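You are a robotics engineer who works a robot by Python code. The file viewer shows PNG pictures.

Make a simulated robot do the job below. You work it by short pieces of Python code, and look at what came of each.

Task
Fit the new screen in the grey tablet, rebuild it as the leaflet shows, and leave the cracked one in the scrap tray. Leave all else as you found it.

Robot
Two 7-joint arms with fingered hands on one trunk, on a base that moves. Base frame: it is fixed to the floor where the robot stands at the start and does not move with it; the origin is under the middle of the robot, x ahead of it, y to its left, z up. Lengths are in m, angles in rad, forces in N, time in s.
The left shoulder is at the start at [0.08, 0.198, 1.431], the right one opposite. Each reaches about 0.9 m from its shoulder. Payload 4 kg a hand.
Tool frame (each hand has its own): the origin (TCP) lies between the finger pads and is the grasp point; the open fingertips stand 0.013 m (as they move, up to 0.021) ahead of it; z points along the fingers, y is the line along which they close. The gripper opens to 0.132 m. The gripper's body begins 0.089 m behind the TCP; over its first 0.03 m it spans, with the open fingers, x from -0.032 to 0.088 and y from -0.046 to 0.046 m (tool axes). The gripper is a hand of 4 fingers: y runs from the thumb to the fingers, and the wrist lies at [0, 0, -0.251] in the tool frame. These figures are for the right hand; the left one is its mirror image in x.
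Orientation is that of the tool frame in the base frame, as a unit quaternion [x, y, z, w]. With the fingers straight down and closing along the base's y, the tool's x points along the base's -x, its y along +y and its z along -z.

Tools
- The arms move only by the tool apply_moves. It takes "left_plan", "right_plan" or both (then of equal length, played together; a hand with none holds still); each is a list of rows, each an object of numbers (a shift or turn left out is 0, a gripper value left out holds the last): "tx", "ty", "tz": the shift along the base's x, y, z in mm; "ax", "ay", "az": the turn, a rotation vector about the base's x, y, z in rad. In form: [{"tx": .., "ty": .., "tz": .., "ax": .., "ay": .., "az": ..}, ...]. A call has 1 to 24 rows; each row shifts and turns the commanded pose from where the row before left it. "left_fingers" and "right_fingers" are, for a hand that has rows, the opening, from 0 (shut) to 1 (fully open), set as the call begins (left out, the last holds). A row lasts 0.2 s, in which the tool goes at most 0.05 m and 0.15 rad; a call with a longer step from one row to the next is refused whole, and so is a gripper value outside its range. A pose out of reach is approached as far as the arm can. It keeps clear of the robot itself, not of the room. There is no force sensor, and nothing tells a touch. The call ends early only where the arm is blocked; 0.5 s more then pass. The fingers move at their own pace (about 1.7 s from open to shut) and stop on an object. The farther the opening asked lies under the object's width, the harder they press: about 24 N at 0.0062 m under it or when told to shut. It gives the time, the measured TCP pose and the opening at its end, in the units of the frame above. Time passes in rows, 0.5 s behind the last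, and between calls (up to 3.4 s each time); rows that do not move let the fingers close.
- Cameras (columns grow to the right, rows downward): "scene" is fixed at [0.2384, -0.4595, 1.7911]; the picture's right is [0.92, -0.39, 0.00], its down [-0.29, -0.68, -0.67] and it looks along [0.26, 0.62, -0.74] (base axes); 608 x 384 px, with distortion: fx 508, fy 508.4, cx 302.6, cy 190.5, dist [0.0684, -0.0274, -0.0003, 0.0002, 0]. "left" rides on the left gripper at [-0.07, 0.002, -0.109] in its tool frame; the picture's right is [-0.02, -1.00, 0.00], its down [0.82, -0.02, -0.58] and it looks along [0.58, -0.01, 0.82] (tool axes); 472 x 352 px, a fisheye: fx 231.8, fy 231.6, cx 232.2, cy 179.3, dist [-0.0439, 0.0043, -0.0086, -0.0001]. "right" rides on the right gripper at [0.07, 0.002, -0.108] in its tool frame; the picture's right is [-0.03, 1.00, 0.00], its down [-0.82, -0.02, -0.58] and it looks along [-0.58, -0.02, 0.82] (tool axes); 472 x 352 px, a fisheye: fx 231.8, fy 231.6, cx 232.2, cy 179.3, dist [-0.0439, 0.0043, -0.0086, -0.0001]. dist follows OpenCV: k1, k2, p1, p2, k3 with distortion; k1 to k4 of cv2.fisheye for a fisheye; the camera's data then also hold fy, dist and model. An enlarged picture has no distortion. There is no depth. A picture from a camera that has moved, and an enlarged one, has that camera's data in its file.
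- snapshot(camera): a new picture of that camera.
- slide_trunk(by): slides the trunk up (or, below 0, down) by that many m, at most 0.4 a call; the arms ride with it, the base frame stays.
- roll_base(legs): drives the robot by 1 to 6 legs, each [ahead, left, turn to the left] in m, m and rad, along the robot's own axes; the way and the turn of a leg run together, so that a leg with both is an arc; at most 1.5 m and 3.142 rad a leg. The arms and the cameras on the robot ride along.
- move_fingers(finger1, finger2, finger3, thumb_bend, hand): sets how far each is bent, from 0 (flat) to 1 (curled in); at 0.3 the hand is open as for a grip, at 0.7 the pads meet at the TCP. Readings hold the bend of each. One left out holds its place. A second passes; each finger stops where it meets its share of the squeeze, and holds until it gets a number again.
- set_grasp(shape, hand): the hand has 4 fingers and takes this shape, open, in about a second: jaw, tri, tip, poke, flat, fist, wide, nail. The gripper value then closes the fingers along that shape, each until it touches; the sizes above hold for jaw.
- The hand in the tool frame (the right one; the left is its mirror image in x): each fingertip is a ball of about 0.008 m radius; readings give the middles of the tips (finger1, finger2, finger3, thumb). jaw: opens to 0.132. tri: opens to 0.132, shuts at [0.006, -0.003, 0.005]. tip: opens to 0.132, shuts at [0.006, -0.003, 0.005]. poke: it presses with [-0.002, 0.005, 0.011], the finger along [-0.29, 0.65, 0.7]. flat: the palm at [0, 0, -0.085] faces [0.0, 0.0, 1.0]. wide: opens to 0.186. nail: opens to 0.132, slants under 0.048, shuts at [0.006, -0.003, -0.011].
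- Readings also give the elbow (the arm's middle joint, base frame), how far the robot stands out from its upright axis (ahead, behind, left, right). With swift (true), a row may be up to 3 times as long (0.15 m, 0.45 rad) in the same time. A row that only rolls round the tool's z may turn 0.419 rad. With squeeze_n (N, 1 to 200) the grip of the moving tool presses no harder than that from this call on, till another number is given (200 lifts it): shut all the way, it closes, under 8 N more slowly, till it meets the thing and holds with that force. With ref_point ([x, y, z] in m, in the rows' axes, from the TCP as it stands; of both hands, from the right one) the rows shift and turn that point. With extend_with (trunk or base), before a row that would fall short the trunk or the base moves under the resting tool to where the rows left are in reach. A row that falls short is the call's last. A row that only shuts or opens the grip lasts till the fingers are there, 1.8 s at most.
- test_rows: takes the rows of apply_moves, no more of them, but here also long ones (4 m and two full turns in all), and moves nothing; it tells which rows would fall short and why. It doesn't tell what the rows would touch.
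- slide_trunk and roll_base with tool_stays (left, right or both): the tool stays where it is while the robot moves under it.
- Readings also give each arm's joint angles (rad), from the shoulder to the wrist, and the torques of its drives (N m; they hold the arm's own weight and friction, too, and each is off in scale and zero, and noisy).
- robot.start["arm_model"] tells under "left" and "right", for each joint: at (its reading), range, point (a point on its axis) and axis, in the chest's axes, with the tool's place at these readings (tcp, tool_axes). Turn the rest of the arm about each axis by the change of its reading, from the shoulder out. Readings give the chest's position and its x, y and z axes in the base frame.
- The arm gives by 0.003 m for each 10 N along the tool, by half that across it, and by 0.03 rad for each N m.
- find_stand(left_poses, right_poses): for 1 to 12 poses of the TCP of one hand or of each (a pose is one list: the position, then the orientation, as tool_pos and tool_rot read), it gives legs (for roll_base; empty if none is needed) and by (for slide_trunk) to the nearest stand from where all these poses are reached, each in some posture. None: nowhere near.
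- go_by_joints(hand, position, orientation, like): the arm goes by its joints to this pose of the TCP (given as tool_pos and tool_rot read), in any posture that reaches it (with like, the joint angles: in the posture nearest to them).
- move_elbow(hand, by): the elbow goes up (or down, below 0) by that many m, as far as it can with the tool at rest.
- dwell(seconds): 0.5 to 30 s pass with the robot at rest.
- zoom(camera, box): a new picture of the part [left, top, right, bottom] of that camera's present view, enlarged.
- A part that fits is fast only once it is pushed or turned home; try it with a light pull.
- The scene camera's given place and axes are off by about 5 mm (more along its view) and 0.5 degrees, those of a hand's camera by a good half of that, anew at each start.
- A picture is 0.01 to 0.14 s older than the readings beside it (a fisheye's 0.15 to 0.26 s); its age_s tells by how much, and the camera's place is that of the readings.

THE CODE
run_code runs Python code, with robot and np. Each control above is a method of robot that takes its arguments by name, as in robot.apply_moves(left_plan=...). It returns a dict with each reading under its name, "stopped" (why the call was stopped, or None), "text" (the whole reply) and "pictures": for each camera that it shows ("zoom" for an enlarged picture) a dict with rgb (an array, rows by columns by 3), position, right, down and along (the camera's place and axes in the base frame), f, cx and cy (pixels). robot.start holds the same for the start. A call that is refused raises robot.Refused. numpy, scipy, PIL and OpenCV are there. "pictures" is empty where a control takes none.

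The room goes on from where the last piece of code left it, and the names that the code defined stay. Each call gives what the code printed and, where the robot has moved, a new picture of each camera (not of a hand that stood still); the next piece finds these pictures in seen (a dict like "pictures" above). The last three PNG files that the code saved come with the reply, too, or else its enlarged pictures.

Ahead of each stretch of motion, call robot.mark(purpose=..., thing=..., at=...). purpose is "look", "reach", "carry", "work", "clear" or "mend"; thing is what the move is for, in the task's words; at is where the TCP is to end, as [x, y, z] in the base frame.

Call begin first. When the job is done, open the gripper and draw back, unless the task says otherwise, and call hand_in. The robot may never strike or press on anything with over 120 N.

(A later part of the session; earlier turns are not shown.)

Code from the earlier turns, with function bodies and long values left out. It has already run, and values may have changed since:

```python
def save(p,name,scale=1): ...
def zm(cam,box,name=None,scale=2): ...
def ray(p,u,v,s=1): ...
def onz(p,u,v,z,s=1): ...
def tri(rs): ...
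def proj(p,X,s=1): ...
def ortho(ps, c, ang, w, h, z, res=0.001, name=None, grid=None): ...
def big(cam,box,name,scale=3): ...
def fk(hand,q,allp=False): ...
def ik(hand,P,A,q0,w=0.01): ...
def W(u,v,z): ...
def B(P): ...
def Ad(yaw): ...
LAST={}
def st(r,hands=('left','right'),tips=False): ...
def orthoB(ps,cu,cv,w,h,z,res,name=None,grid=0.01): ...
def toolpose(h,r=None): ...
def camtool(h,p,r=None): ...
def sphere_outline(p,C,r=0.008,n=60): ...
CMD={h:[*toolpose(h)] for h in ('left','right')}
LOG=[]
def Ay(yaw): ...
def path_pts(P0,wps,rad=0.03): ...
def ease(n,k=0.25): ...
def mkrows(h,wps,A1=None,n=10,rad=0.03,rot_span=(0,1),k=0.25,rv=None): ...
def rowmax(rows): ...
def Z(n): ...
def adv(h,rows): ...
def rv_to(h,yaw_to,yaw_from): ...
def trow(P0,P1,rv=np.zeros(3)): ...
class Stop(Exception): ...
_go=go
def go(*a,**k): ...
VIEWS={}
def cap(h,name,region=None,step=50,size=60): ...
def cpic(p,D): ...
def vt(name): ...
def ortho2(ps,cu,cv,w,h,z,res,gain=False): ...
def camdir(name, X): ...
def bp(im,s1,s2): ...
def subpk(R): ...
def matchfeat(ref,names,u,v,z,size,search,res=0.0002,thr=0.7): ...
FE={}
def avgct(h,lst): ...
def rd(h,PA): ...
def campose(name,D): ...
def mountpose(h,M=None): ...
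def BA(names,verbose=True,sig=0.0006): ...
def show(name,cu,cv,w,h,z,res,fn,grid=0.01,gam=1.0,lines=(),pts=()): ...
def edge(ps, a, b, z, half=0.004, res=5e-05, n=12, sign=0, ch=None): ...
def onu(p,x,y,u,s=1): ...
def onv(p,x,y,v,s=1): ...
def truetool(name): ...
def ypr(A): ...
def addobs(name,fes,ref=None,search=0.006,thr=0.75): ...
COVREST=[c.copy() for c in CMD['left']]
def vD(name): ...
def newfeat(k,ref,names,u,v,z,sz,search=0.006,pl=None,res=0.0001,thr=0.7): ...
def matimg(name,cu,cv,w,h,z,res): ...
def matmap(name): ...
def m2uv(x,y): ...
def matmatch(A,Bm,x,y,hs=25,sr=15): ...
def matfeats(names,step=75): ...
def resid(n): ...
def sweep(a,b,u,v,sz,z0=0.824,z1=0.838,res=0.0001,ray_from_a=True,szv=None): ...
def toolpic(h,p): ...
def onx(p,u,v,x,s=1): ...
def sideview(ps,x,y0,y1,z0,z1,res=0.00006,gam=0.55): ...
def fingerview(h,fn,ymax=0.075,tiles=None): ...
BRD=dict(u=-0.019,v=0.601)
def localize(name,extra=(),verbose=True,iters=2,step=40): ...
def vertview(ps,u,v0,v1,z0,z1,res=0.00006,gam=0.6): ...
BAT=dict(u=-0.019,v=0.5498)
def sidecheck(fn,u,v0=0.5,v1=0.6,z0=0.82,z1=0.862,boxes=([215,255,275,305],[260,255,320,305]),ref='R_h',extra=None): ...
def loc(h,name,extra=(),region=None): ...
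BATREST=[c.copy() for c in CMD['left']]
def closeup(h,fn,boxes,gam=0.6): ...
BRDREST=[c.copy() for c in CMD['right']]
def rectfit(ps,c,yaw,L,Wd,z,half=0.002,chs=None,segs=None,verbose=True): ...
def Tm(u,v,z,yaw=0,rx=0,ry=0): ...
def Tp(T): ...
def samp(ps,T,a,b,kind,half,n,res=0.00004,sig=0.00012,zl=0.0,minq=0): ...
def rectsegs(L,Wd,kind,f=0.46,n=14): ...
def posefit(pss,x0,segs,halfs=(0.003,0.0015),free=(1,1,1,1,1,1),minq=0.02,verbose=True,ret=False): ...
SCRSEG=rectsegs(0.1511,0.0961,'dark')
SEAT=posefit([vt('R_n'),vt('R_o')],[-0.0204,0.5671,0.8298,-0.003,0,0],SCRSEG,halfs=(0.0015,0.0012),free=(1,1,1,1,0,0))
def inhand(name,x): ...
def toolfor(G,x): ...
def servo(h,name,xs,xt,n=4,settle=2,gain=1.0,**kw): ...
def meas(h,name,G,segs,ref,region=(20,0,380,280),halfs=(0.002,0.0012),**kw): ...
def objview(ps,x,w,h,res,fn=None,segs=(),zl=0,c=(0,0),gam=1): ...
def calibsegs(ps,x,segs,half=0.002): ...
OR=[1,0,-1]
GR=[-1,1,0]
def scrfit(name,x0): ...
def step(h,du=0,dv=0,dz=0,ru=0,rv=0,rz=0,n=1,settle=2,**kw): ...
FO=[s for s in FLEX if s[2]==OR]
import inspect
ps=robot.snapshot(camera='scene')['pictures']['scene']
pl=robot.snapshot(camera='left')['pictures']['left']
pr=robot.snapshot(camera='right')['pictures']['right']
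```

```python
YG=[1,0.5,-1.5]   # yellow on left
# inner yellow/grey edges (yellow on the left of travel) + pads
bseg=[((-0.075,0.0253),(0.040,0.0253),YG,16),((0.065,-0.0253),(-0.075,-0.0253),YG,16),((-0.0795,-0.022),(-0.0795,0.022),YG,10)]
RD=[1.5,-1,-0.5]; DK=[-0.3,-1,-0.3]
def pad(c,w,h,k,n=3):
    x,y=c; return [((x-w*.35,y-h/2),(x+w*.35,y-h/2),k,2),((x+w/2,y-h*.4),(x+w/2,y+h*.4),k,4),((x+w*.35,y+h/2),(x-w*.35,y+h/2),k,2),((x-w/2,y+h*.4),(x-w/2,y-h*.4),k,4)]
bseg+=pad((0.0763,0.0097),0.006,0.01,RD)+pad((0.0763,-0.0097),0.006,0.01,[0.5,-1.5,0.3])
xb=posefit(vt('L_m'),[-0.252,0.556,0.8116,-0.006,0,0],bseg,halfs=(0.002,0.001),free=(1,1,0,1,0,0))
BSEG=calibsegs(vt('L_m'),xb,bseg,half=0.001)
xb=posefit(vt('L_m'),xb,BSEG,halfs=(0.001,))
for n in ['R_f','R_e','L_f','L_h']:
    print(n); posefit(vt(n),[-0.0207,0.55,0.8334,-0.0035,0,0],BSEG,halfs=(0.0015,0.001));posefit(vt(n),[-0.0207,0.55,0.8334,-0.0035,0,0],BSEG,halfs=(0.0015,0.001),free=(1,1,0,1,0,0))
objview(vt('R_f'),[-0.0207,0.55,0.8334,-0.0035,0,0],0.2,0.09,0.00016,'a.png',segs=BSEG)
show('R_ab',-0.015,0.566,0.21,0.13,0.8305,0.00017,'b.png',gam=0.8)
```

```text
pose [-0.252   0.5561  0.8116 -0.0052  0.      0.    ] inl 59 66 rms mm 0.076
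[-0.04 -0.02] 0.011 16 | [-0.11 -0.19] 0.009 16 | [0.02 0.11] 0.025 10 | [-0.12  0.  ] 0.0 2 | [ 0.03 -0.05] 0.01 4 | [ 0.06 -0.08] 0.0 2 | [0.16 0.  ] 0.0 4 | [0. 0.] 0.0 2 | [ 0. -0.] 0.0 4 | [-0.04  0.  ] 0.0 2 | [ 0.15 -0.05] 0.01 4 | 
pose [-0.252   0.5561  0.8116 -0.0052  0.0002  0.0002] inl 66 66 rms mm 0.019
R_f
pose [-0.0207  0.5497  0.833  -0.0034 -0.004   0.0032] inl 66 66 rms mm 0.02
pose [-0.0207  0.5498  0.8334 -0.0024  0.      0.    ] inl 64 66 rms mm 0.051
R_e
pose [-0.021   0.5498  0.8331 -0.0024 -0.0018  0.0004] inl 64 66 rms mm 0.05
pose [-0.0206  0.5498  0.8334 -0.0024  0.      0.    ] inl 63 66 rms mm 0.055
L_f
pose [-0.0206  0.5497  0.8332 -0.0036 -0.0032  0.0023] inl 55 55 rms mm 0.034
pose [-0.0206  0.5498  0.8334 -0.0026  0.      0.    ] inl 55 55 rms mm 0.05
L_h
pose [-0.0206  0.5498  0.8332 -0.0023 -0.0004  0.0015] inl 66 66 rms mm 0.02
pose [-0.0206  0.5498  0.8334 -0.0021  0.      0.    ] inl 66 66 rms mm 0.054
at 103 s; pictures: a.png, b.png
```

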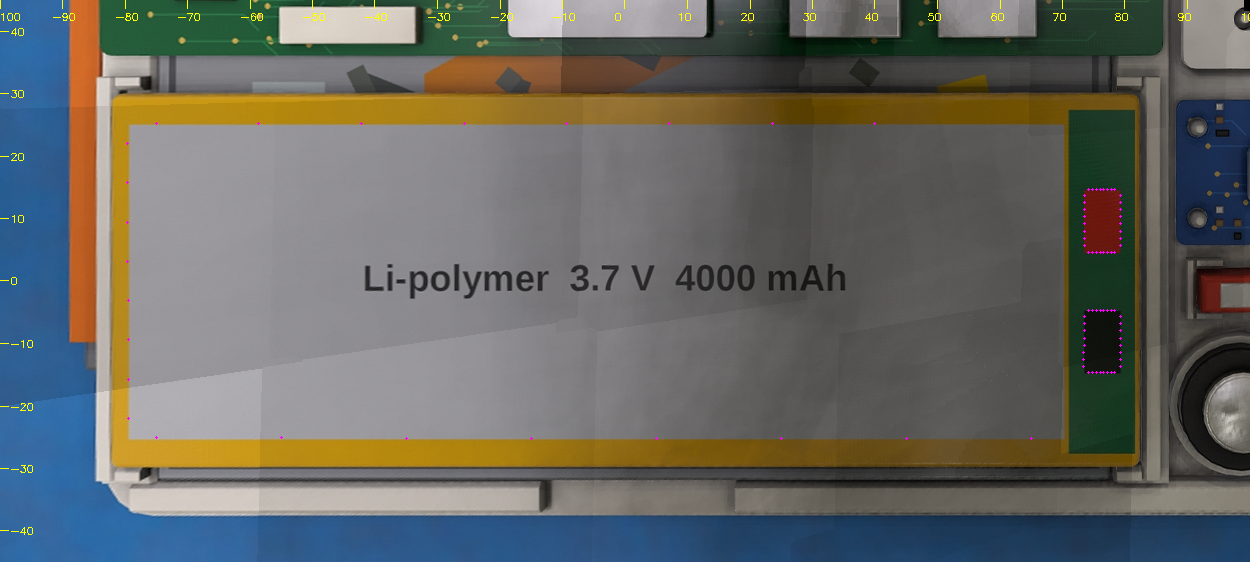

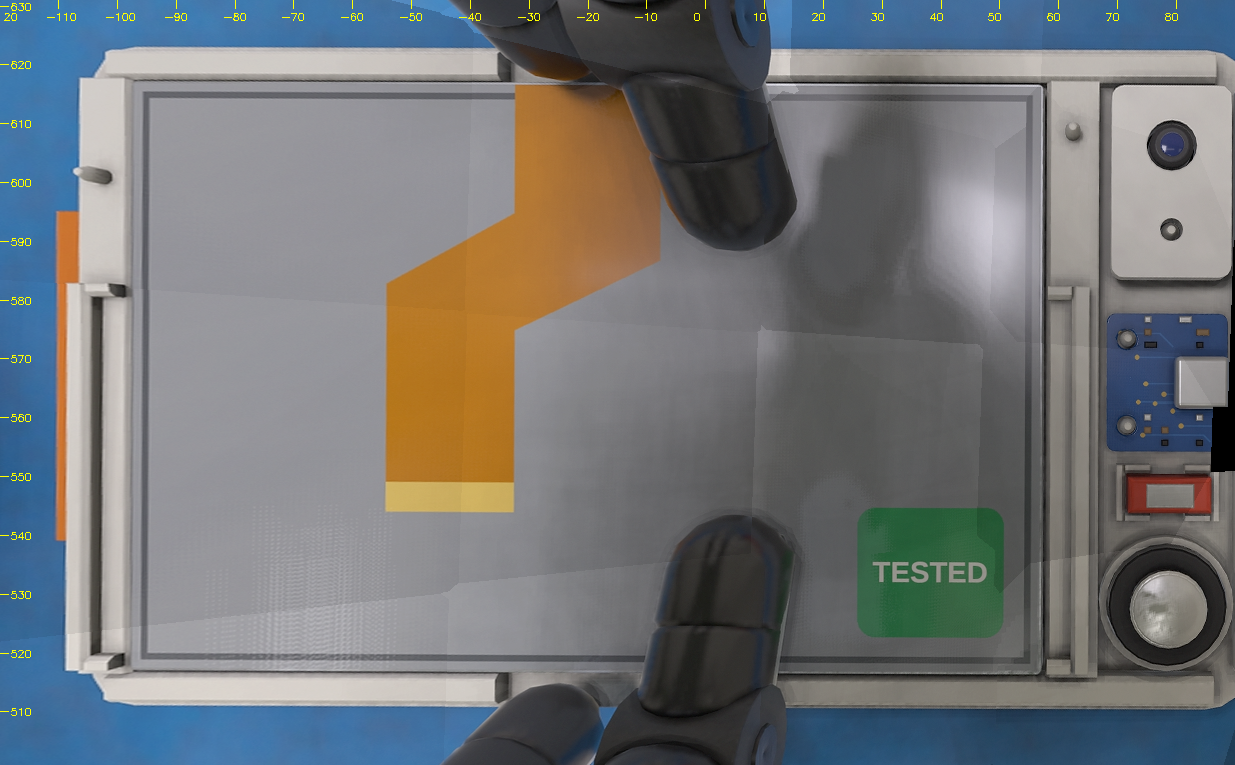

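```python
BSEAT=np.array([-0.0206,0.5498,0.8333,-0.0023,0,0]); XB0=xb.copy()
robot.mark(purpose='clear',thing='new screen',at=[float(x) for x in W(0.236,0.531,0.868)])
p0=B(CMD['right'][0])
rr=mkrows('right',[W(p0[0],p0[1],0.878),W(0.12,0.555,0.882),W(0.236,0.531,0.868)],Ay(np.pi),n=11,rad=0.02,rot_span=(0.15,1))+Z(1)
rl=Z(3)+mkrows('left',[W(-0.2525,0.5555,0.84),W(-0.2525,0.5555,0.8138)],Ay(-0.003),n=8,rad=0.02)+Z(1)
print(rowmax(rr),rowmax(rl))
t=robot.test_rows(left_plan=rl,right_plan=rr); print(t['text'][:400])
r=go(left=rl,right=rr,left_fingers=0.059/0.132,tips=True)
P,A=loc('left','L_n',region=(20,0,380,280))
xb=posefit(vt('L_n'),XB0,BSEG,halfs=(0.0015,0.001))
print('in hand',inhand('L_n',xb)[0])
closeup('left','a.png',[[130,110,230,210],[240,110,340,210]])
```

```text
(np.float64(30.643872711613284), np.float64(0.0017116818719613534)) (np.float64(8.988086635266445), np.float64(8.27776131713092e-18))
every row is in reach
left fingertips at the last pose, as now bent (base frame): [[0.443, 0.462, 0.815], [0.428, 0.495, 0.815], [0.356, 0.462, 0.815], [0.372, 0.43, 0.814]]
right fingertips at the last pose, as now bent (base frame): [[0.565, -0.019, 0.879], [0.523, 0.001, 0.864], [0.626, 0.049, 0.864], [0.613, 0.003, 0.88]]
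t 105.5 stopped stopped in row 12 (right hand): the arm was blocked (arm near the robot's body); the commanded pose is now the measured one
left uvz [-0.2506  0.5555  0.8193] yaw -0.0081 zaxis [ 0.0057  0.006  -1.    ] w 0.0589 q [ 0.16 -0.48  0.79  1.46  0.78 -2.2   0.6 ]
   tips [[-0.0181, 0.0368, -0.0025], [0.0181, 0.0368, -0.0033], [0.0176, -0.0367, -0.0029], [-0.0183, -0.0367, -0.0027]] tq [-0.33, 5.37, 9.52, 6.95, 0.09, -0.29, 0.1]
right uvz [0.2236 0.5345 0.8694] yaw -3.1436 zaxis [-0.0133 -0.0014 -0.9999] w 0.0373 q [ 0.11 -0.71  1.07  1.48  0.88 -2.34 -2.38]
   tips [[0.0182, 0.0261, -0.0106], [-0.0181, 0.0551, 0.0045], [-0.0182, -0.056, 0.005], [0.0178, -0.0263, -0.0104]] tq [0.27, 2.64, 15.63, 8.93, 0.08, -0.01, -0.01]
   cmd [-0.2525  0.5555  0.8138] meas-cmd mm [ 1.9 -0.   5.5] rot [ 0.006  -0.0057 -0.0052]
   cmd [0.236 0.531 0.868] meas-cmd mm [-12.4   3.5   1.4] rot [-0.0014  0.0133 -0.002 ]
time: 105.5
left_tool_pos: [0.3986, 0.4609, 0.8193]
left_tool_rot: [0.542, 0.841, 0.001, 0.004]
left_grip_width: 0.0589
left_shape: nail
left_bend: [0.54, 0.54, 0.54, 0.4]
left_fingertips: [[-0.0181, 0.0368, -0.0025], [0.0181, 0.0368, -0.0033], [0.0176, -0.0367, -0.0029], [-0.0183, -0.0367, -0.0027]]
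left_joint angles: [0.164, -0.485, 0.787, 1.463, 0.782, -2.197, 0.599]
left_joint torques: [-0.33, 5.37, 9.52, 6.95, 0.09, -0.29, 0.1]
left_elbow: [0.1451, 0.2863, 1.0466]
right_tool_pos: [0.579, 0.0219, 0.8694]
right_tool_rot: [0.842, -0.539, -0.006, -0.003]
right_grip_width: 0.0373
right_shape: fingers
right_bend: [0.63, 0.41, 0.41, 0.4]
right_fingertips: [[0.0182, 0.0261, -0.0106], [-0.0181, 0.0551, 0.0045], [-0.0182, -0.056, 0.005], [0.0178, -0.0263, -0.0104]]
right_joint angles: [0.113, -0.712, 1.073, 1.478, 0.88, -2.335, -2.379]
right_joint torques: [0.27, 2.64, 15.63, 8.93, 0.08, -0.01, -0.01]
right_elbow: [0.2893, -0.0785, 1.0728]
left joints allow a turn about the tool's z of: [3.665, -2.443]
right joints allow a turn about the tool's z of: [1.571, -1.047]
trunk travel left (down, up): [-0.755, 0.085]
robot x, y, heading: [0.1517, 0.0721, 0.442]
stands out: [0.466, 0.275, 0.309, 0.323]
chest position: [0.1522, 0.0713, 1.3459]
chest axes: [[0.9049, 0.4257, -0.0009], [-0.4257, 0.9049, -0.0002], [0.0007, 0.0006, 1.0]]
stopped in row 12 (right hand): the arm was blocked (arm near the robot's body); the commanded pose is now the measured one
Traceback (most recent call last):
  File "code83", line 9, in <module>
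    r=go(left=rl,right=rr,left_fingers=0.059/0.132,tips=True)
  File "code16", line 8, in go
    raise Stop(r['stopped'])
Stop: stopped in row 12 (right hand): the arm was blocked (arm near the robot's body); the commanded pose is now the measured one
at 106 s; pictures: scene, right, left
```

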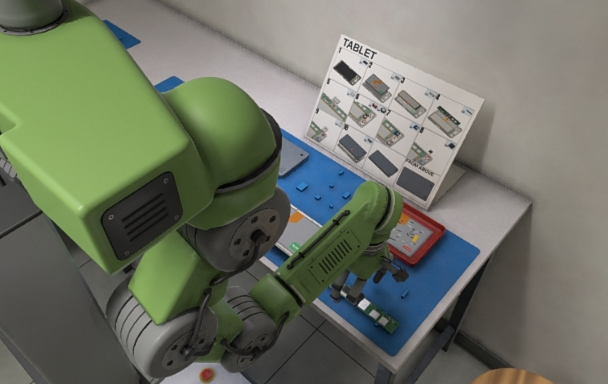

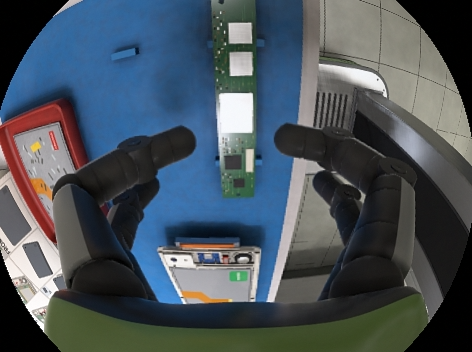

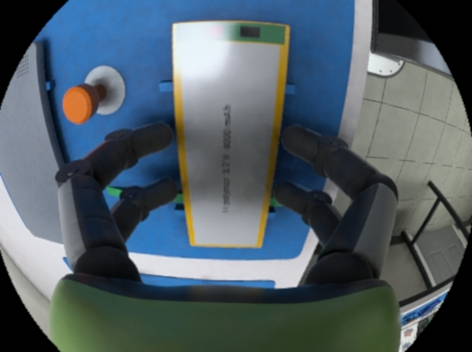

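```python
P,A=loc('left','L_n',region=(20,0,380,280))
xb=posefit(vt('L_n'),XB0,BSEG,halfs=(0.0015,0.001))
print('in hand',inhand('L_n',xb)[0])
print(B(np.array(LAST['right_elbow'])),B(np.array(LAST['left_elbow'])),B(np.array(LAST['chest position'])))
closeup('left','a.png',[[110,110,220,220],[240,110,350,220]])
```

```text
L_n n 39 39 res med/max 0.06 0.45 corr [-0.2 -1.  -2.  -1.3  0.7  0.7] 
   tool [-0.2502  0.5562  0.8199] [-0.0075  0.0058  0.0059]
   true-cmd mm [0.37 0.73 0.64] rot [-0.0001 -0.0001  0.0007]
pose [-0.252   0.5561  0.8116 -0.0053 -0.0003  0.0003] inl 66 66 rms mm 0.018
in hand [ 0.0019 -0.0001  0.0083]
[0.1929 0.2295 1.0728] [-0.1987  0.252   1.0466] [-0.0007  0.1681  1.3459]
at 106 s; pictures: a.png
```

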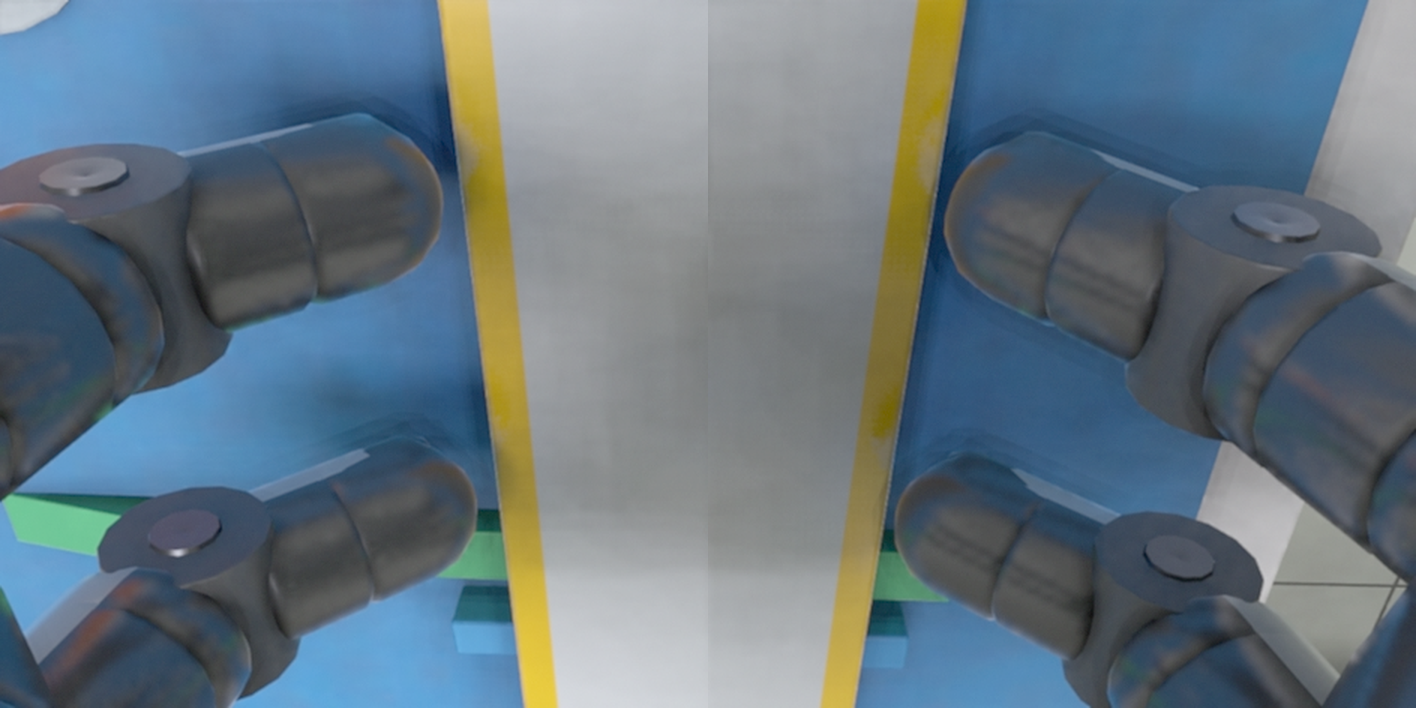

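```python
for n in ['L_g','L_h','L_i']:
    P,A=truetool(n); print(n,B(P),B(VIEWS[n]['cmd'][0]),B(VIEWS[n]['tool'][0]))
    x0=[B(P)[0]-0.0017,B(P)[1],B(P)[2]-0.002,-0.003,0,0]
    try:
        x=posefit(vt(n),x0,BSEG,halfs=(0.003,0.0015,0.001)); print(inhand(n,x)[0])
    except Exception as e: print(e)
for l in LOG[-45:]:
    print(l[0],B(l[1]['left'][0]),B(l[1]['left'][2]),B(l[1]['right'][0]),B(l[1]['right'][2]))
```

```text
L_g [-0.0199  0.552   0.8454] [-0.019   0.5498  0.846 ] [-0.0203  0.5487  0.8445]
pose [-0.021   0.5512  0.8484 -0.0113  0.2222  0.0435] inl 28 42 rms mm 0.037
[ 0.0012 -0.0008 -0.003 ]
L_h [-0.0207  0.5492  0.8448] [-0.019   0.5498  0.846 ] [-0.0203  0.5491  0.8446]
pose [-0.0206  0.5498  0.8332 -0.0023 -0.0007  0.0015] inl 66 66 rms mm 0.018
[-0.0001  0.0006  0.0116]
L_i [-0.0182  0.5508  0.834 ] [-0.019  0.55   0.832] [-0.0182  0.551   0.8349]
pose [-0.0206  0.55    0.8332 -0.0025  0.0009  0.0009] inl 66 66 rms mm 0.019
[ 0.0025 -0.0009  0.0007]
3.4 [-0.011   0.5623  1.    ] [-0.3325  0.4644  0.9387] [0.235 0.58  0.995] [0.0132 0.4912 0.9935]
9.3 [-0.011   0.5623  0.92  ] [-0.0103  0.5614  0.9196] [0.235 0.58  0.915] [0.2348 0.5787 0.9159]
11.1 [-0.0078  0.5664  0.8412] [-0.0083  0.565   0.8403] [0.2351 0.5786 0.9149] [0.2347 0.579  0.9159]
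12.6 [-0.0078  0.5664  0.8412] [-0.0083  0.5651  0.8407] [0.2351 0.5786 0.9149] [0.2348 0.5791 0.9159]
13.9 [-0.0078  0.5664  0.8492] [-0.0081  0.5672  0.8492] [0.2351 0.5786 0.9149] [0.2348 0.5788 0.9159]
18.6 [-0.2537  0.7412  0.8212] [-0.2555  0.7431  0.8217] [0.2351 0.5786 0.9149] [0.2345 0.5784 0.9163]
20.7 [-0.2537  0.7412  0.8212] [-0.2525  0.7416  0.8198] [0.2351 0.5786 0.9149] [0.2351 0.5782 0.9152]
23.9 [-0.2537  0.73    0.885 ] [-0.255   0.7306  0.8838] [-0.015  0.595  0.89 ] [-0.0177  0.5934  0.8913]
26.7 [-0.2537  0.73    0.885 ] [-0.255   0.7307  0.8838] [-0.015  0.6    0.872] [-0.0152  0.5993  0.8741]
28.4 [-0.2537  0.73    0.885 ] [-0.2549  0.7306  0.8838] [-0.0215  0.5497  0.858 ] [-0.0213  0.5515  0.8595]
31.2 [-0.2537  0.73    0.885 ] [-0.255   0.7307  0.8838] [-0.0215  0.5497  0.858 ] [-0.0212  0.552   0.8583]
36.5 [-0.019  0.601  0.848] [-0.0187  0.6008  0.8489] [0.19  0.595 0.875] [0.1897 0.5944 0.8751]
38.2 [-0.019   0.5498  0.846 ] [-0.0203  0.5487  0.8445] [0.1903 0.5944 0.8759] [0.19   0.5946 0.8759]
40.6 [-0.019  0.55   0.832] [-0.0182  0.551   0.8349] [0.1903 0.5944 0.8759] [0.19   0.5945 0.8759]
41.0 [-0.019   0.55    0.8302] [-0.0181  0.5511  0.8349] [0.1903 0.5944 0.8759] [0.19   0.5944 0.876 ]
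41.7 [-0.019   0.55    0.8302] [-0.0189  0.5519  0.8349] [0.1903 0.5944 0.8759] [0.19   0.5947 0.8759]
44.4 [-0.019   0.55    0.8422] [-0.0186  0.5509  0.8429] [0.1903 0.5944 0.8759] [0.19   0.5947 0.8759]
49.1 [-0.25    0.5565  0.8115] [-0.2496  0.5568  0.8133] [0.1903 0.5944 0.8759] [0.1898 0.5945 0.8761]
50.0 [-0.25    0.5565  0.8155] [-0.2502  0.5577  0.8163] [0.1903 0.5944 0.8759] [0.1896 0.5947 0.8761]
54.9 [-0.255  0.565  0.87 ] [-0.2536  0.5655  0.8719] [-0.019  0.6    0.843] [-0.0197  0.6012  0.8418]
56.6 [-0.255  0.565  0.87 ] [-0.2537  0.5656  0.8719] [-0.019   0.5997  0.8283] [-0.0193  0.6007  0.8289]
57.1 [-0.255  0.565  0.87 ] [-0.2536  0.5653  0.8721] [-0.019   0.5997  0.8268] [-0.0177  0.6     0.8295]
58.1 [-0.255  0.565  0.87 ] [-0.2536  0.5655  0.872 ] [-0.019   0.5997  0.8268] [-0.0177  0.6004  0.8296]
60.2 [-0.255  0.565  0.87 ] [-0.2536  0.5655  0.872 ] [-0.019   0.5997  0.8418] [-0.019   0.5999  0.8432]
64.9 [-0.255  0.565  0.87 ] [-0.2531  0.5656  0.8721] [0.2375 0.531  0.8065] [0.2373 0.5308 0.8086]
65.8 [-0.255  0.565  0.87 ] [-0.2531  0.5656  0.8721] [0.2375 0.531  0.8075] [0.2365 0.5322 0.8092]
68.1 [-0.255  0.565  0.87 ] [-0.2534  0.5655  0.872 ] [0.1   0.555 0.878] [0.1003 0.5543 0.8788]
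71.5 [-0.255  0.565  0.87 ] [-0.2535  0.5654  0.872 ] [-0.0012  0.567   0.858 ] [-0.002   0.5682  0.8596]
73.6 [-0.255  0.565  0.87 ] [-0.2534  0.5651  0.8722] [-0.002   0.5668  0.8434] [-0.0034  0.5656  0.8462]
77.9 [-0.255  0.565  0.87 ] [-0.2535  0.5657  0.872 ] [-0.002   0.5668  0.8534] [-0.001   0.5664  0.8532]
82.8 [-0.255  0.565  0.87 ] [-0.2533  0.5651  0.8723] [0.1845 0.7535 0.8205] [0.1836 0.7528 0.8221]
88.0 [-0.255  0.565  0.87 ] [-0.2532  0.5661  0.8699] [-0.046  0.763  0.836] [-0.0466  0.7625  0.835 ]
89.3 [-0.255  0.565  0.87 ] [-0.2532  0.5657  0.8701] [-0.0462  0.7607  0.8249] [-0.0456  0.7616  0.8258]
90.0 [-0.255  0.565  0.87 ] [-0.2532  0.5659  0.87  ] [-0.0457  0.7598  0.8235] [-0.0485  0.7594  0.8259]
92.8 [-0.255  0.565  0.87 ] [-0.2532  0.566   0.87  ] [-0.0457  0.7598  0.8385] [-0.0472  0.7595  0.8386]
96.4 [-0.255  0.565  0.87 ] [-0.253   0.5661  0.87  ] [-0.0035  0.5651  0.851 ] [-0.0057  0.5665  0.8523]
97.7 [-0.255  0.565  0.87 ] [-0.253   0.5662  0.8699] [-0.0035  0.5648  0.8461] [-0.0039  0.5661  0.8482]
98.8 [-0.255  0.565  0.87 ] [-0.2529  0.5658  0.8701] [-0.004   0.5662  0.8455] [-0.0029  0.5656  0.8459]
99.7 [-0.255  0.565  0.87 ] [-0.2529  0.566   0.87  ] [-0.0049  0.5664  0.8447] [-0.004   0.5653  0.846 ]
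100.8 [-0.255  0.565  0.87 ] [-0.2528  0.5659  0.87  ] [-0.0044  0.566   0.8411] [-0.0039  0.5673  0.846 ]
101.5 [-0.255  0.565  0.87 ] [-0.2531  0.5661  0.8698] [-0.0044  0.566   0.8441] [-0.004   0.5674  0.8463]
105.5 [-0.2525  0.5555  0.8138] [-0.2506  0.5555  0.8193] [0.236 0.531 0.868] [0.2236 0.5345 0.8694]
at 106 s; pictures: none, as the robot has not moved
```

```python
robot.mark(purpose='reach',thing='battery',at=[float(x) for x in W(-0.2512,0.5561,0.813)])
r=step('left',du=-1.0,dv=0,dz=-7.2,n=2,settle=0)
P,A=toolpose('left'); print(B(P))
if abs(B(P)[2]-0.8127)<0.0013:
    r=go(left=Z(2),left_fingers=0.0,squeeze_n=16,tips=True)
    P,A=loc('left','L_o',region=(20,0,380,280))
    xb=posefit(vt('L_o'),XB0,BSEG,halfs=(0.0015,0.001))
    GB=inhand('L_o',xb);print('in hand',GB[0])
closeup('left','a.png',[[110,110,220,220],[240,110,350,220]])
```

```text
t 106.2 stopped None
left uvz [-0.2534  0.5563  0.8121] yaw -0.0081 zaxis [ 0.0057  0.006  -1.    ] w 0.0589 q [ 0.17 -0.48  0.77  1.46  0.76 -2.17  0.58]
   cmd [-0.2516  0.5555  0.8121] meas-cmd mm [-1.8  0.9  0. ] rot [0. 0. 0.]
[-0.2534  0.5563  0.8121]
t 107.2 stopped None
left uvz [-0.2531  0.5561  0.8122] yaw -0.0081 zaxis [ 0.0057  0.006  -1.    ] w 0.0498 q [ 0.17 -0.48  0.77  1.46  0.76 -2.17  0.58]
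   tips [[-0.018, 0.0336, -0.0075], [0.0176, 0.0275, -0.0101], [0.0183, -0.0315, -0.0084], [-0.0181, -0.0338, -0.0049]] tq [0.48, 5.4, 9.68, 6.81, 0.08, -0.2, 0.02]
   cmd [-0.2516  0.5555  0.8121] meas-cmd mm [-1.6  0.6  0.1] rot [0. 0. 0.]
L_o n 40 40 res med/max 0.08 0.4 corr [-0.4  0.  -0.   0.5  0.1  0.4] 
   tool [-0.2512  0.5557  0.8123] [-0.0069  0.0057  0.0055]
   true-cmd mm [0.4  0.23 0.21] rot [-0.0004 -0.      0.0012]
pose [-0.252   0.556   0.8116 -0.0046  0.0005  0.0004] inl 66 66 rms mm 0.02
in hand [0.0009 0.0003 0.0007]
at 107 s; pictures: scene, left, a.png
```

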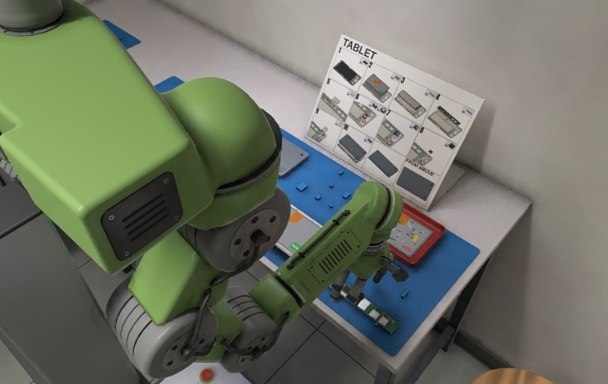

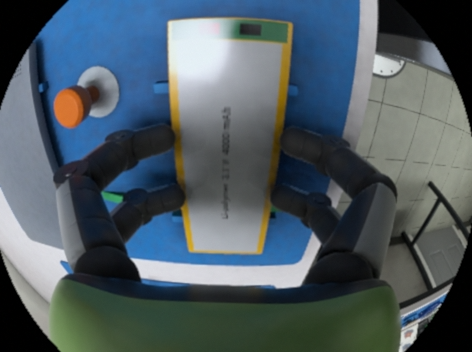

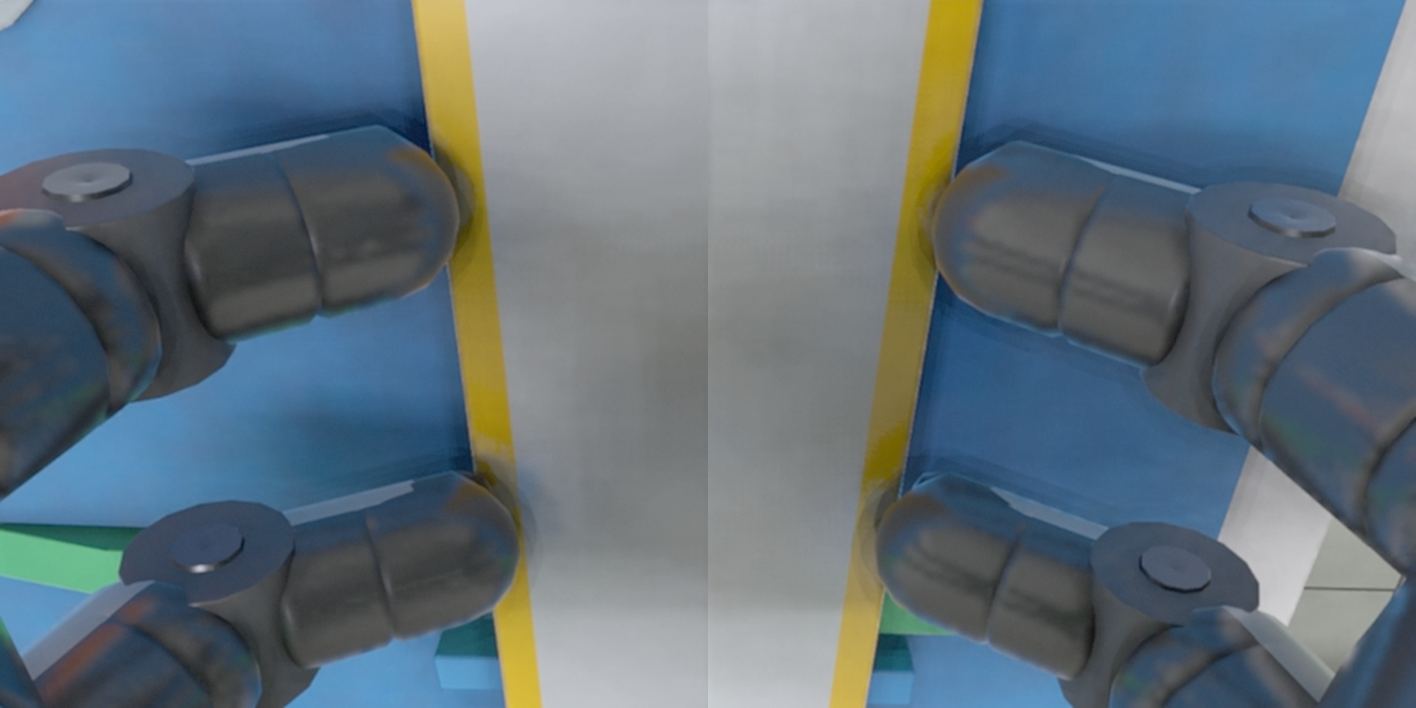

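```python
print(LAST['left_bend'],LAST['left_fingertips'],LAST['left_grip_width'])
s=robot.snapshot(camera='left'); print({k:v for k,v in s.items() if k not in('pictures','text')})
closeup('left','a.png',[[145,115,195,165],[265,115,315,165],[150,170,200,220],[255,170,305,220]],gam=0.5)
```

```text
[0.57, 0.63, 0.58, 0.43] [[-0.018, 0.0336, -0.0075], [0.0176, 0.0275, -0.0101], [0.0183, -0.0315, -0.0084], [-0.0181, -0.0338, -0.0049]] 0.0498
{'stopped': None, 'taken': ''}
at 107 s; pictures: a.png
```

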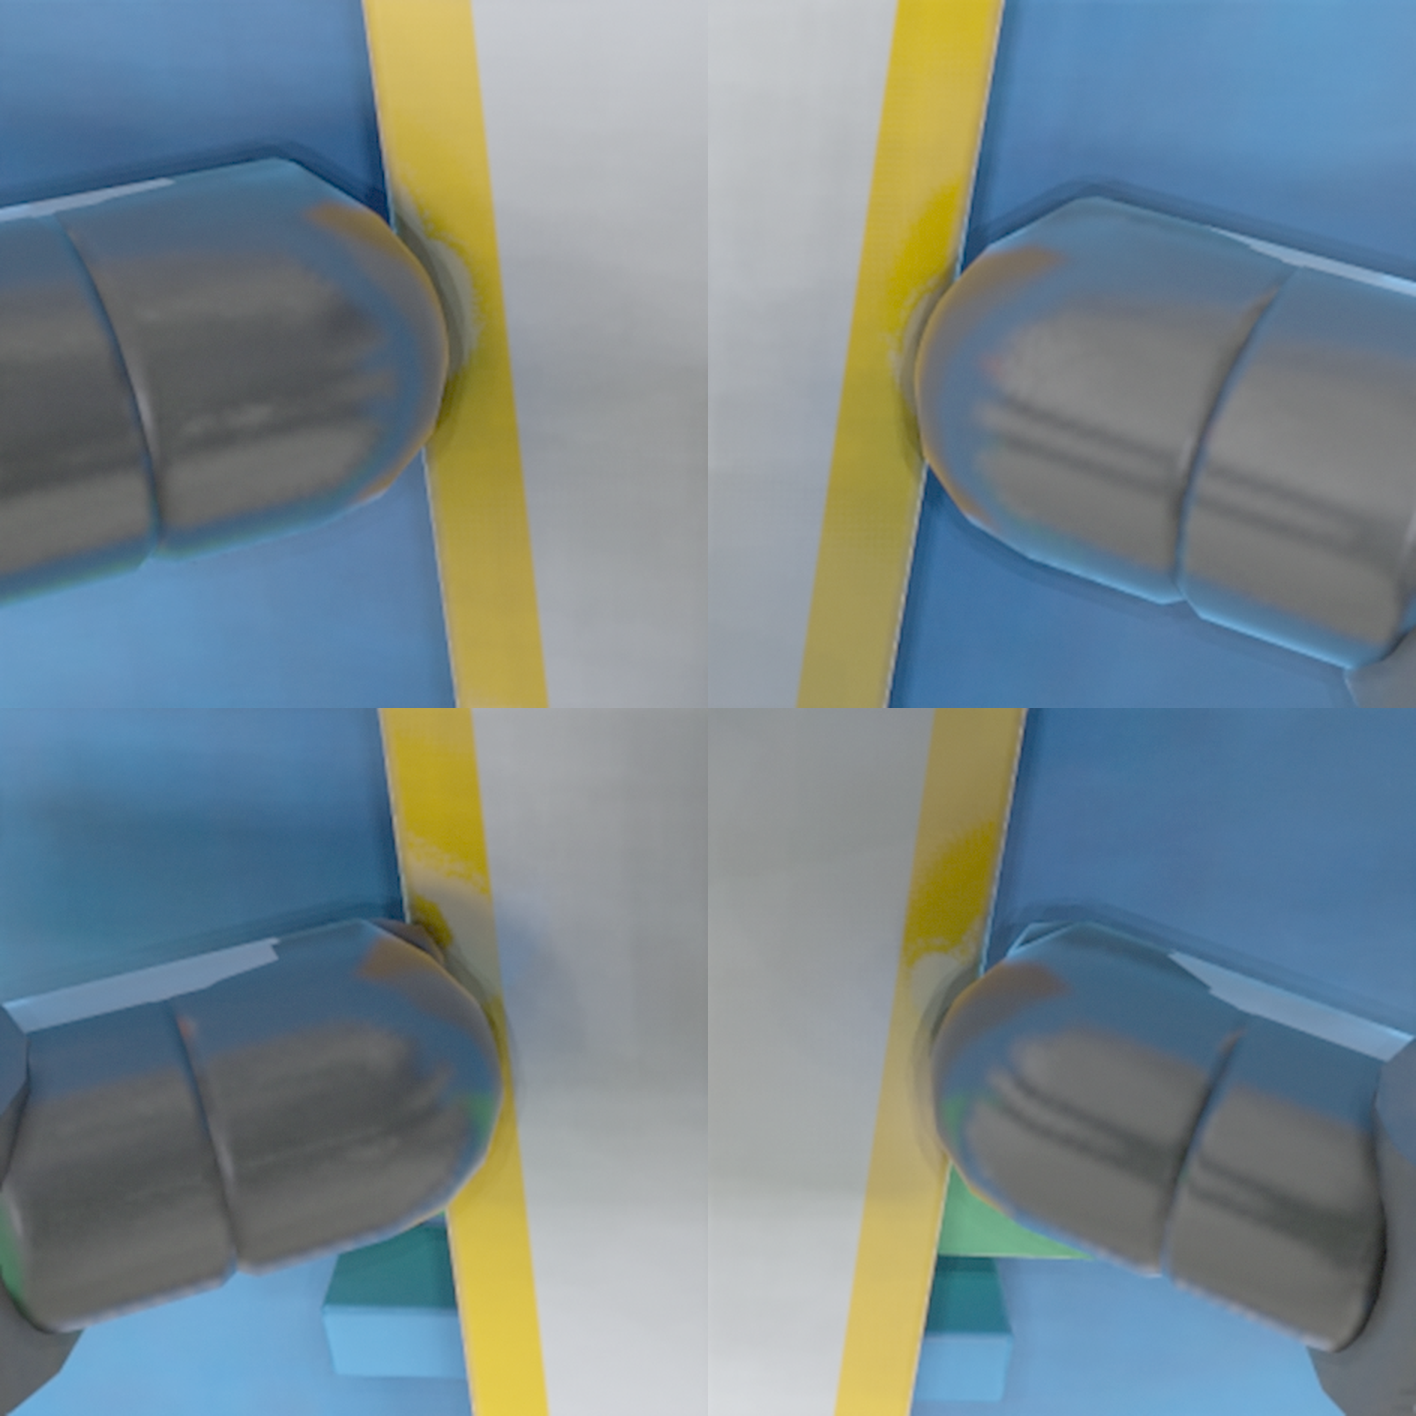

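```python
robot.mark(purpose='mend',thing='battery',at=[float(x) for x in W(-0.2516,0.5557,0.811)])
rows=Z(2)+[dict(tz=-1.2),dict(tz=-1.2)]
r=go(left=rows,left_fingers=0.0555/0.132,tips=True)
print(LAST['left_bend'])
P,A=toolpose('left')
closeup('left','a.png',[[145,115,195,165],[265,115,315,165],[150,170,200,220],[255,170,305,220]],gam=0.5)
```

```text
t 109.2 stopped None
left uvz [-0.2509  0.5566  0.8113] yaw -0.0081 zaxis [ 0.0057  0.006  -1.    ] w 0.0534 q [ 0.17 -0.47  0.76  1.45  0.76 -2.16  0.57]
   tips [[-0.0185, 0.0373, -0.0043], [0.0176, 0.0291, -0.01], [0.0191, -0.035, -0.006], [-0.0187, -0.0372, -0.0019]] tq [-0.03, 5.67, 9.02, 6.11, -0.07, -0.08, 0.07]
   cmd [-0.2516  0.5555  0.8097] meas-cmd mm [0.7 1.2 1.6] rot [0. 0. 0.]
[0.54, 0.61, 0.56, 0.42]
at 109 s; pictures: scene, left, a.png
```

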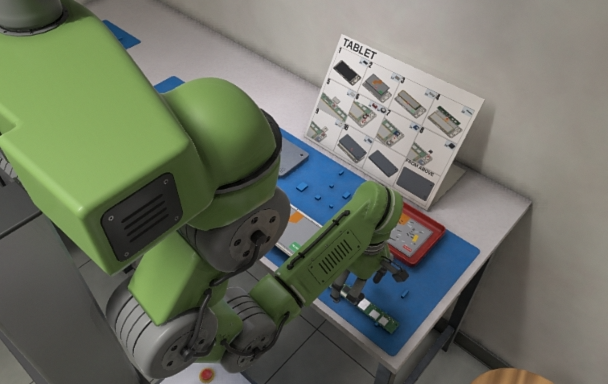

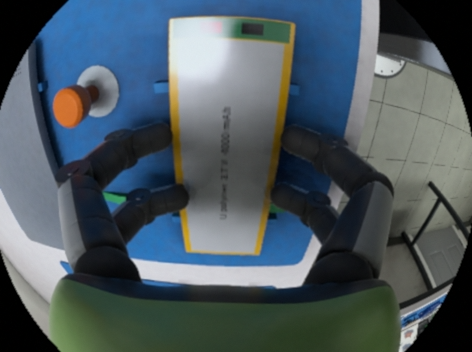

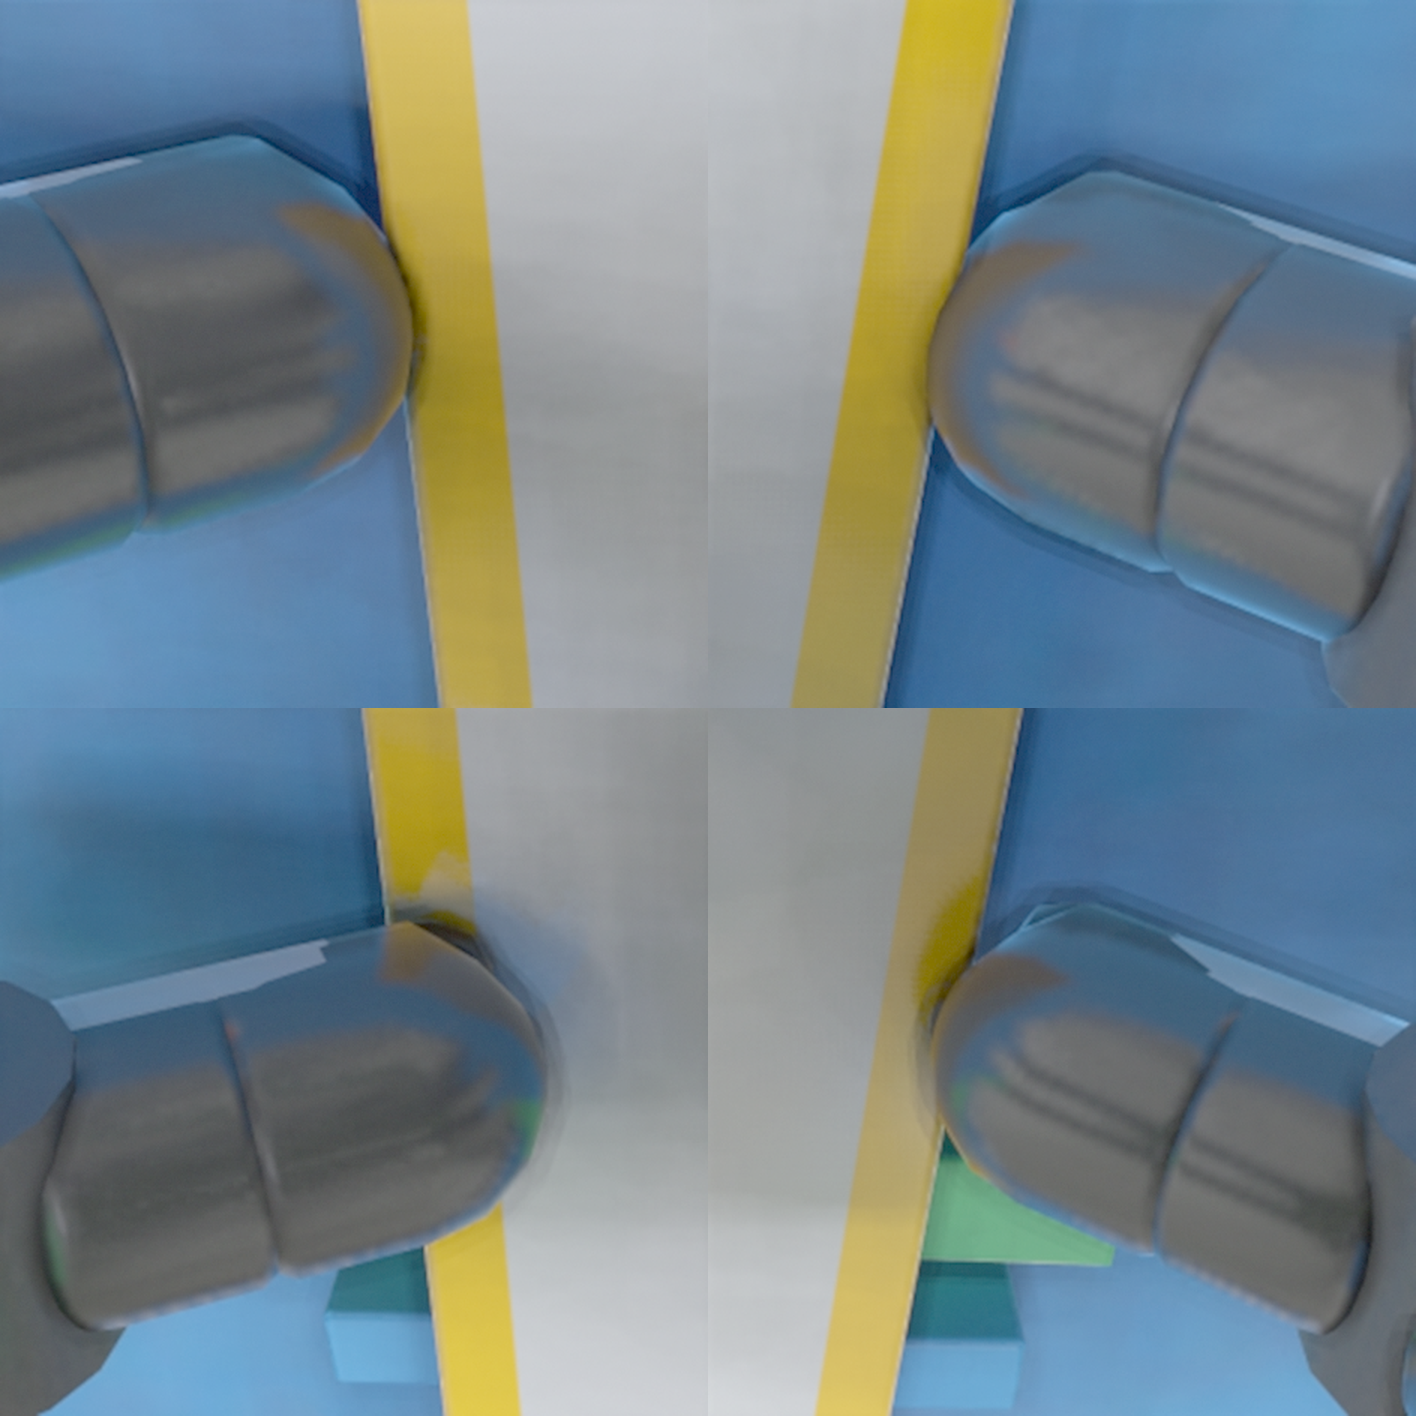

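```python
P,A=loc('left','L_p',region=(20,0,380,280))
xb=posefit(vt('L_p'),XB0,BSEG,halfs=(0.003,0.0015,0.001))
GB=inhand('L_p',xb);print('in hand',GB[0])
fingerview('left','a.png',ymax=0.06)
```

```text
L_p n 39 39 res med/max 0.09 0.33 corr [ 1.3 -0.7  0.3 -0.5  1.1  0.3] 
   tool [-0.2517  0.5562  0.8112] [-0.0065  0.0052  0.0052]
   true-cmd mm [-0.13  0.76  1.53] rot [-0.0007  0.0005  0.0017]
pose [-0.2521  0.557   0.8116 -0.0226  0.0008  0.0009] inl 64 64 rms mm 0.017
in hand [ 0.0004  0.0008 -0.0004]
at 109 s; pictures: a.png
```

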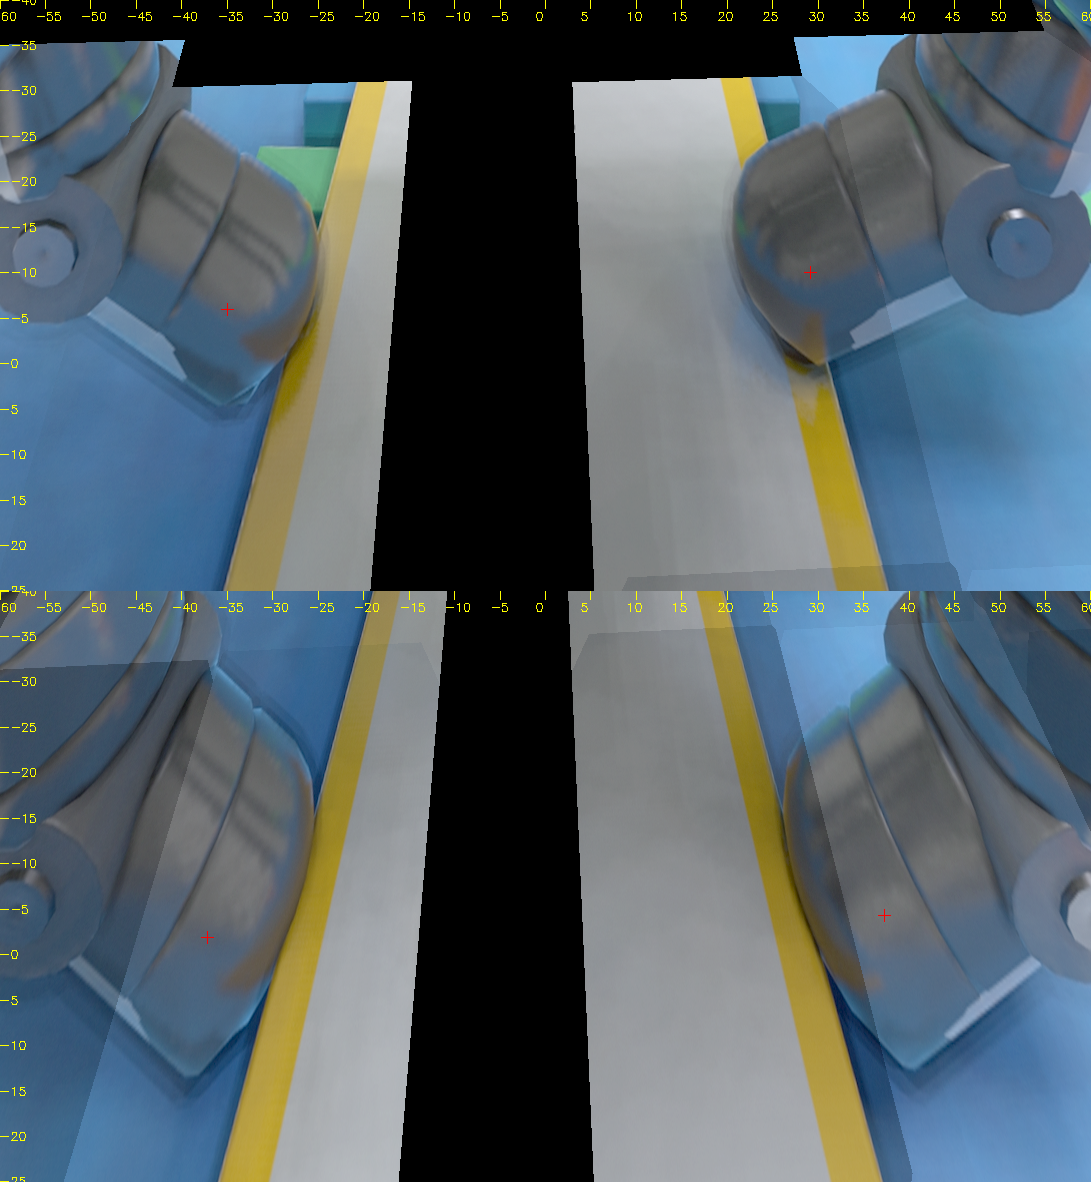

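```python
r=go(left=[dict(tz=3.5),dict(tz=3.5),dict(tx=0.)],tips=True)
P,A=loc('left','L_q',region=(20,0,380,280))
xb=posefit(vt('L_q'),xb,BSEG,halfs=(0.003,0.0015,0.001))
GB=inhand('L_q',xb);print('in hand',GB[0])
fingerview('left','a.png',ymax=0.06)
```

```text
t 110.3 stopped None
left uvz [-0.2515  0.5569  0.8169] yaw -0.0081 zaxis [ 0.0057  0.006  -1.    ] w 0.0533 q [ 0.17 -0.48  0.78  1.46  0.77 -2.18  0.59]
   tips [[-0.0179, 0.0343, -0.0051], [0.0181, 0.0333, -0.0088], [0.0191, -0.035, -0.006], [-0.0174, -0.0353, -0.0041]] tq [0.15, 5.58, 9.54, 6.93, 0.02, -0.24, 0.06]
   cmd [-0.2516  0.5555  0.8167] meas-cmd mm [0.  1.4 0.2] rot [0. 0. 0.]
L_q n 39 39 res med/max 0.07 0.41 corr [-1.3 -0.9 -0.9 -0.9 -0.3  1.2] 
   tool [-0.2511  0.5567  0.8162] [-0.0074  0.0061  0.0055]
   true-cmd mm [ 0.46  1.27 -0.48] rot [-0.0004 -0.0004  0.0007]
pose [-0.2519  0.5576  0.8116 -0.0196  0.0004  0.0007] inl 65 65 rms mm 0.015
in hand [0.0009 0.0008 0.0046]
at 110 s; pictures: scene, left, a.png
```

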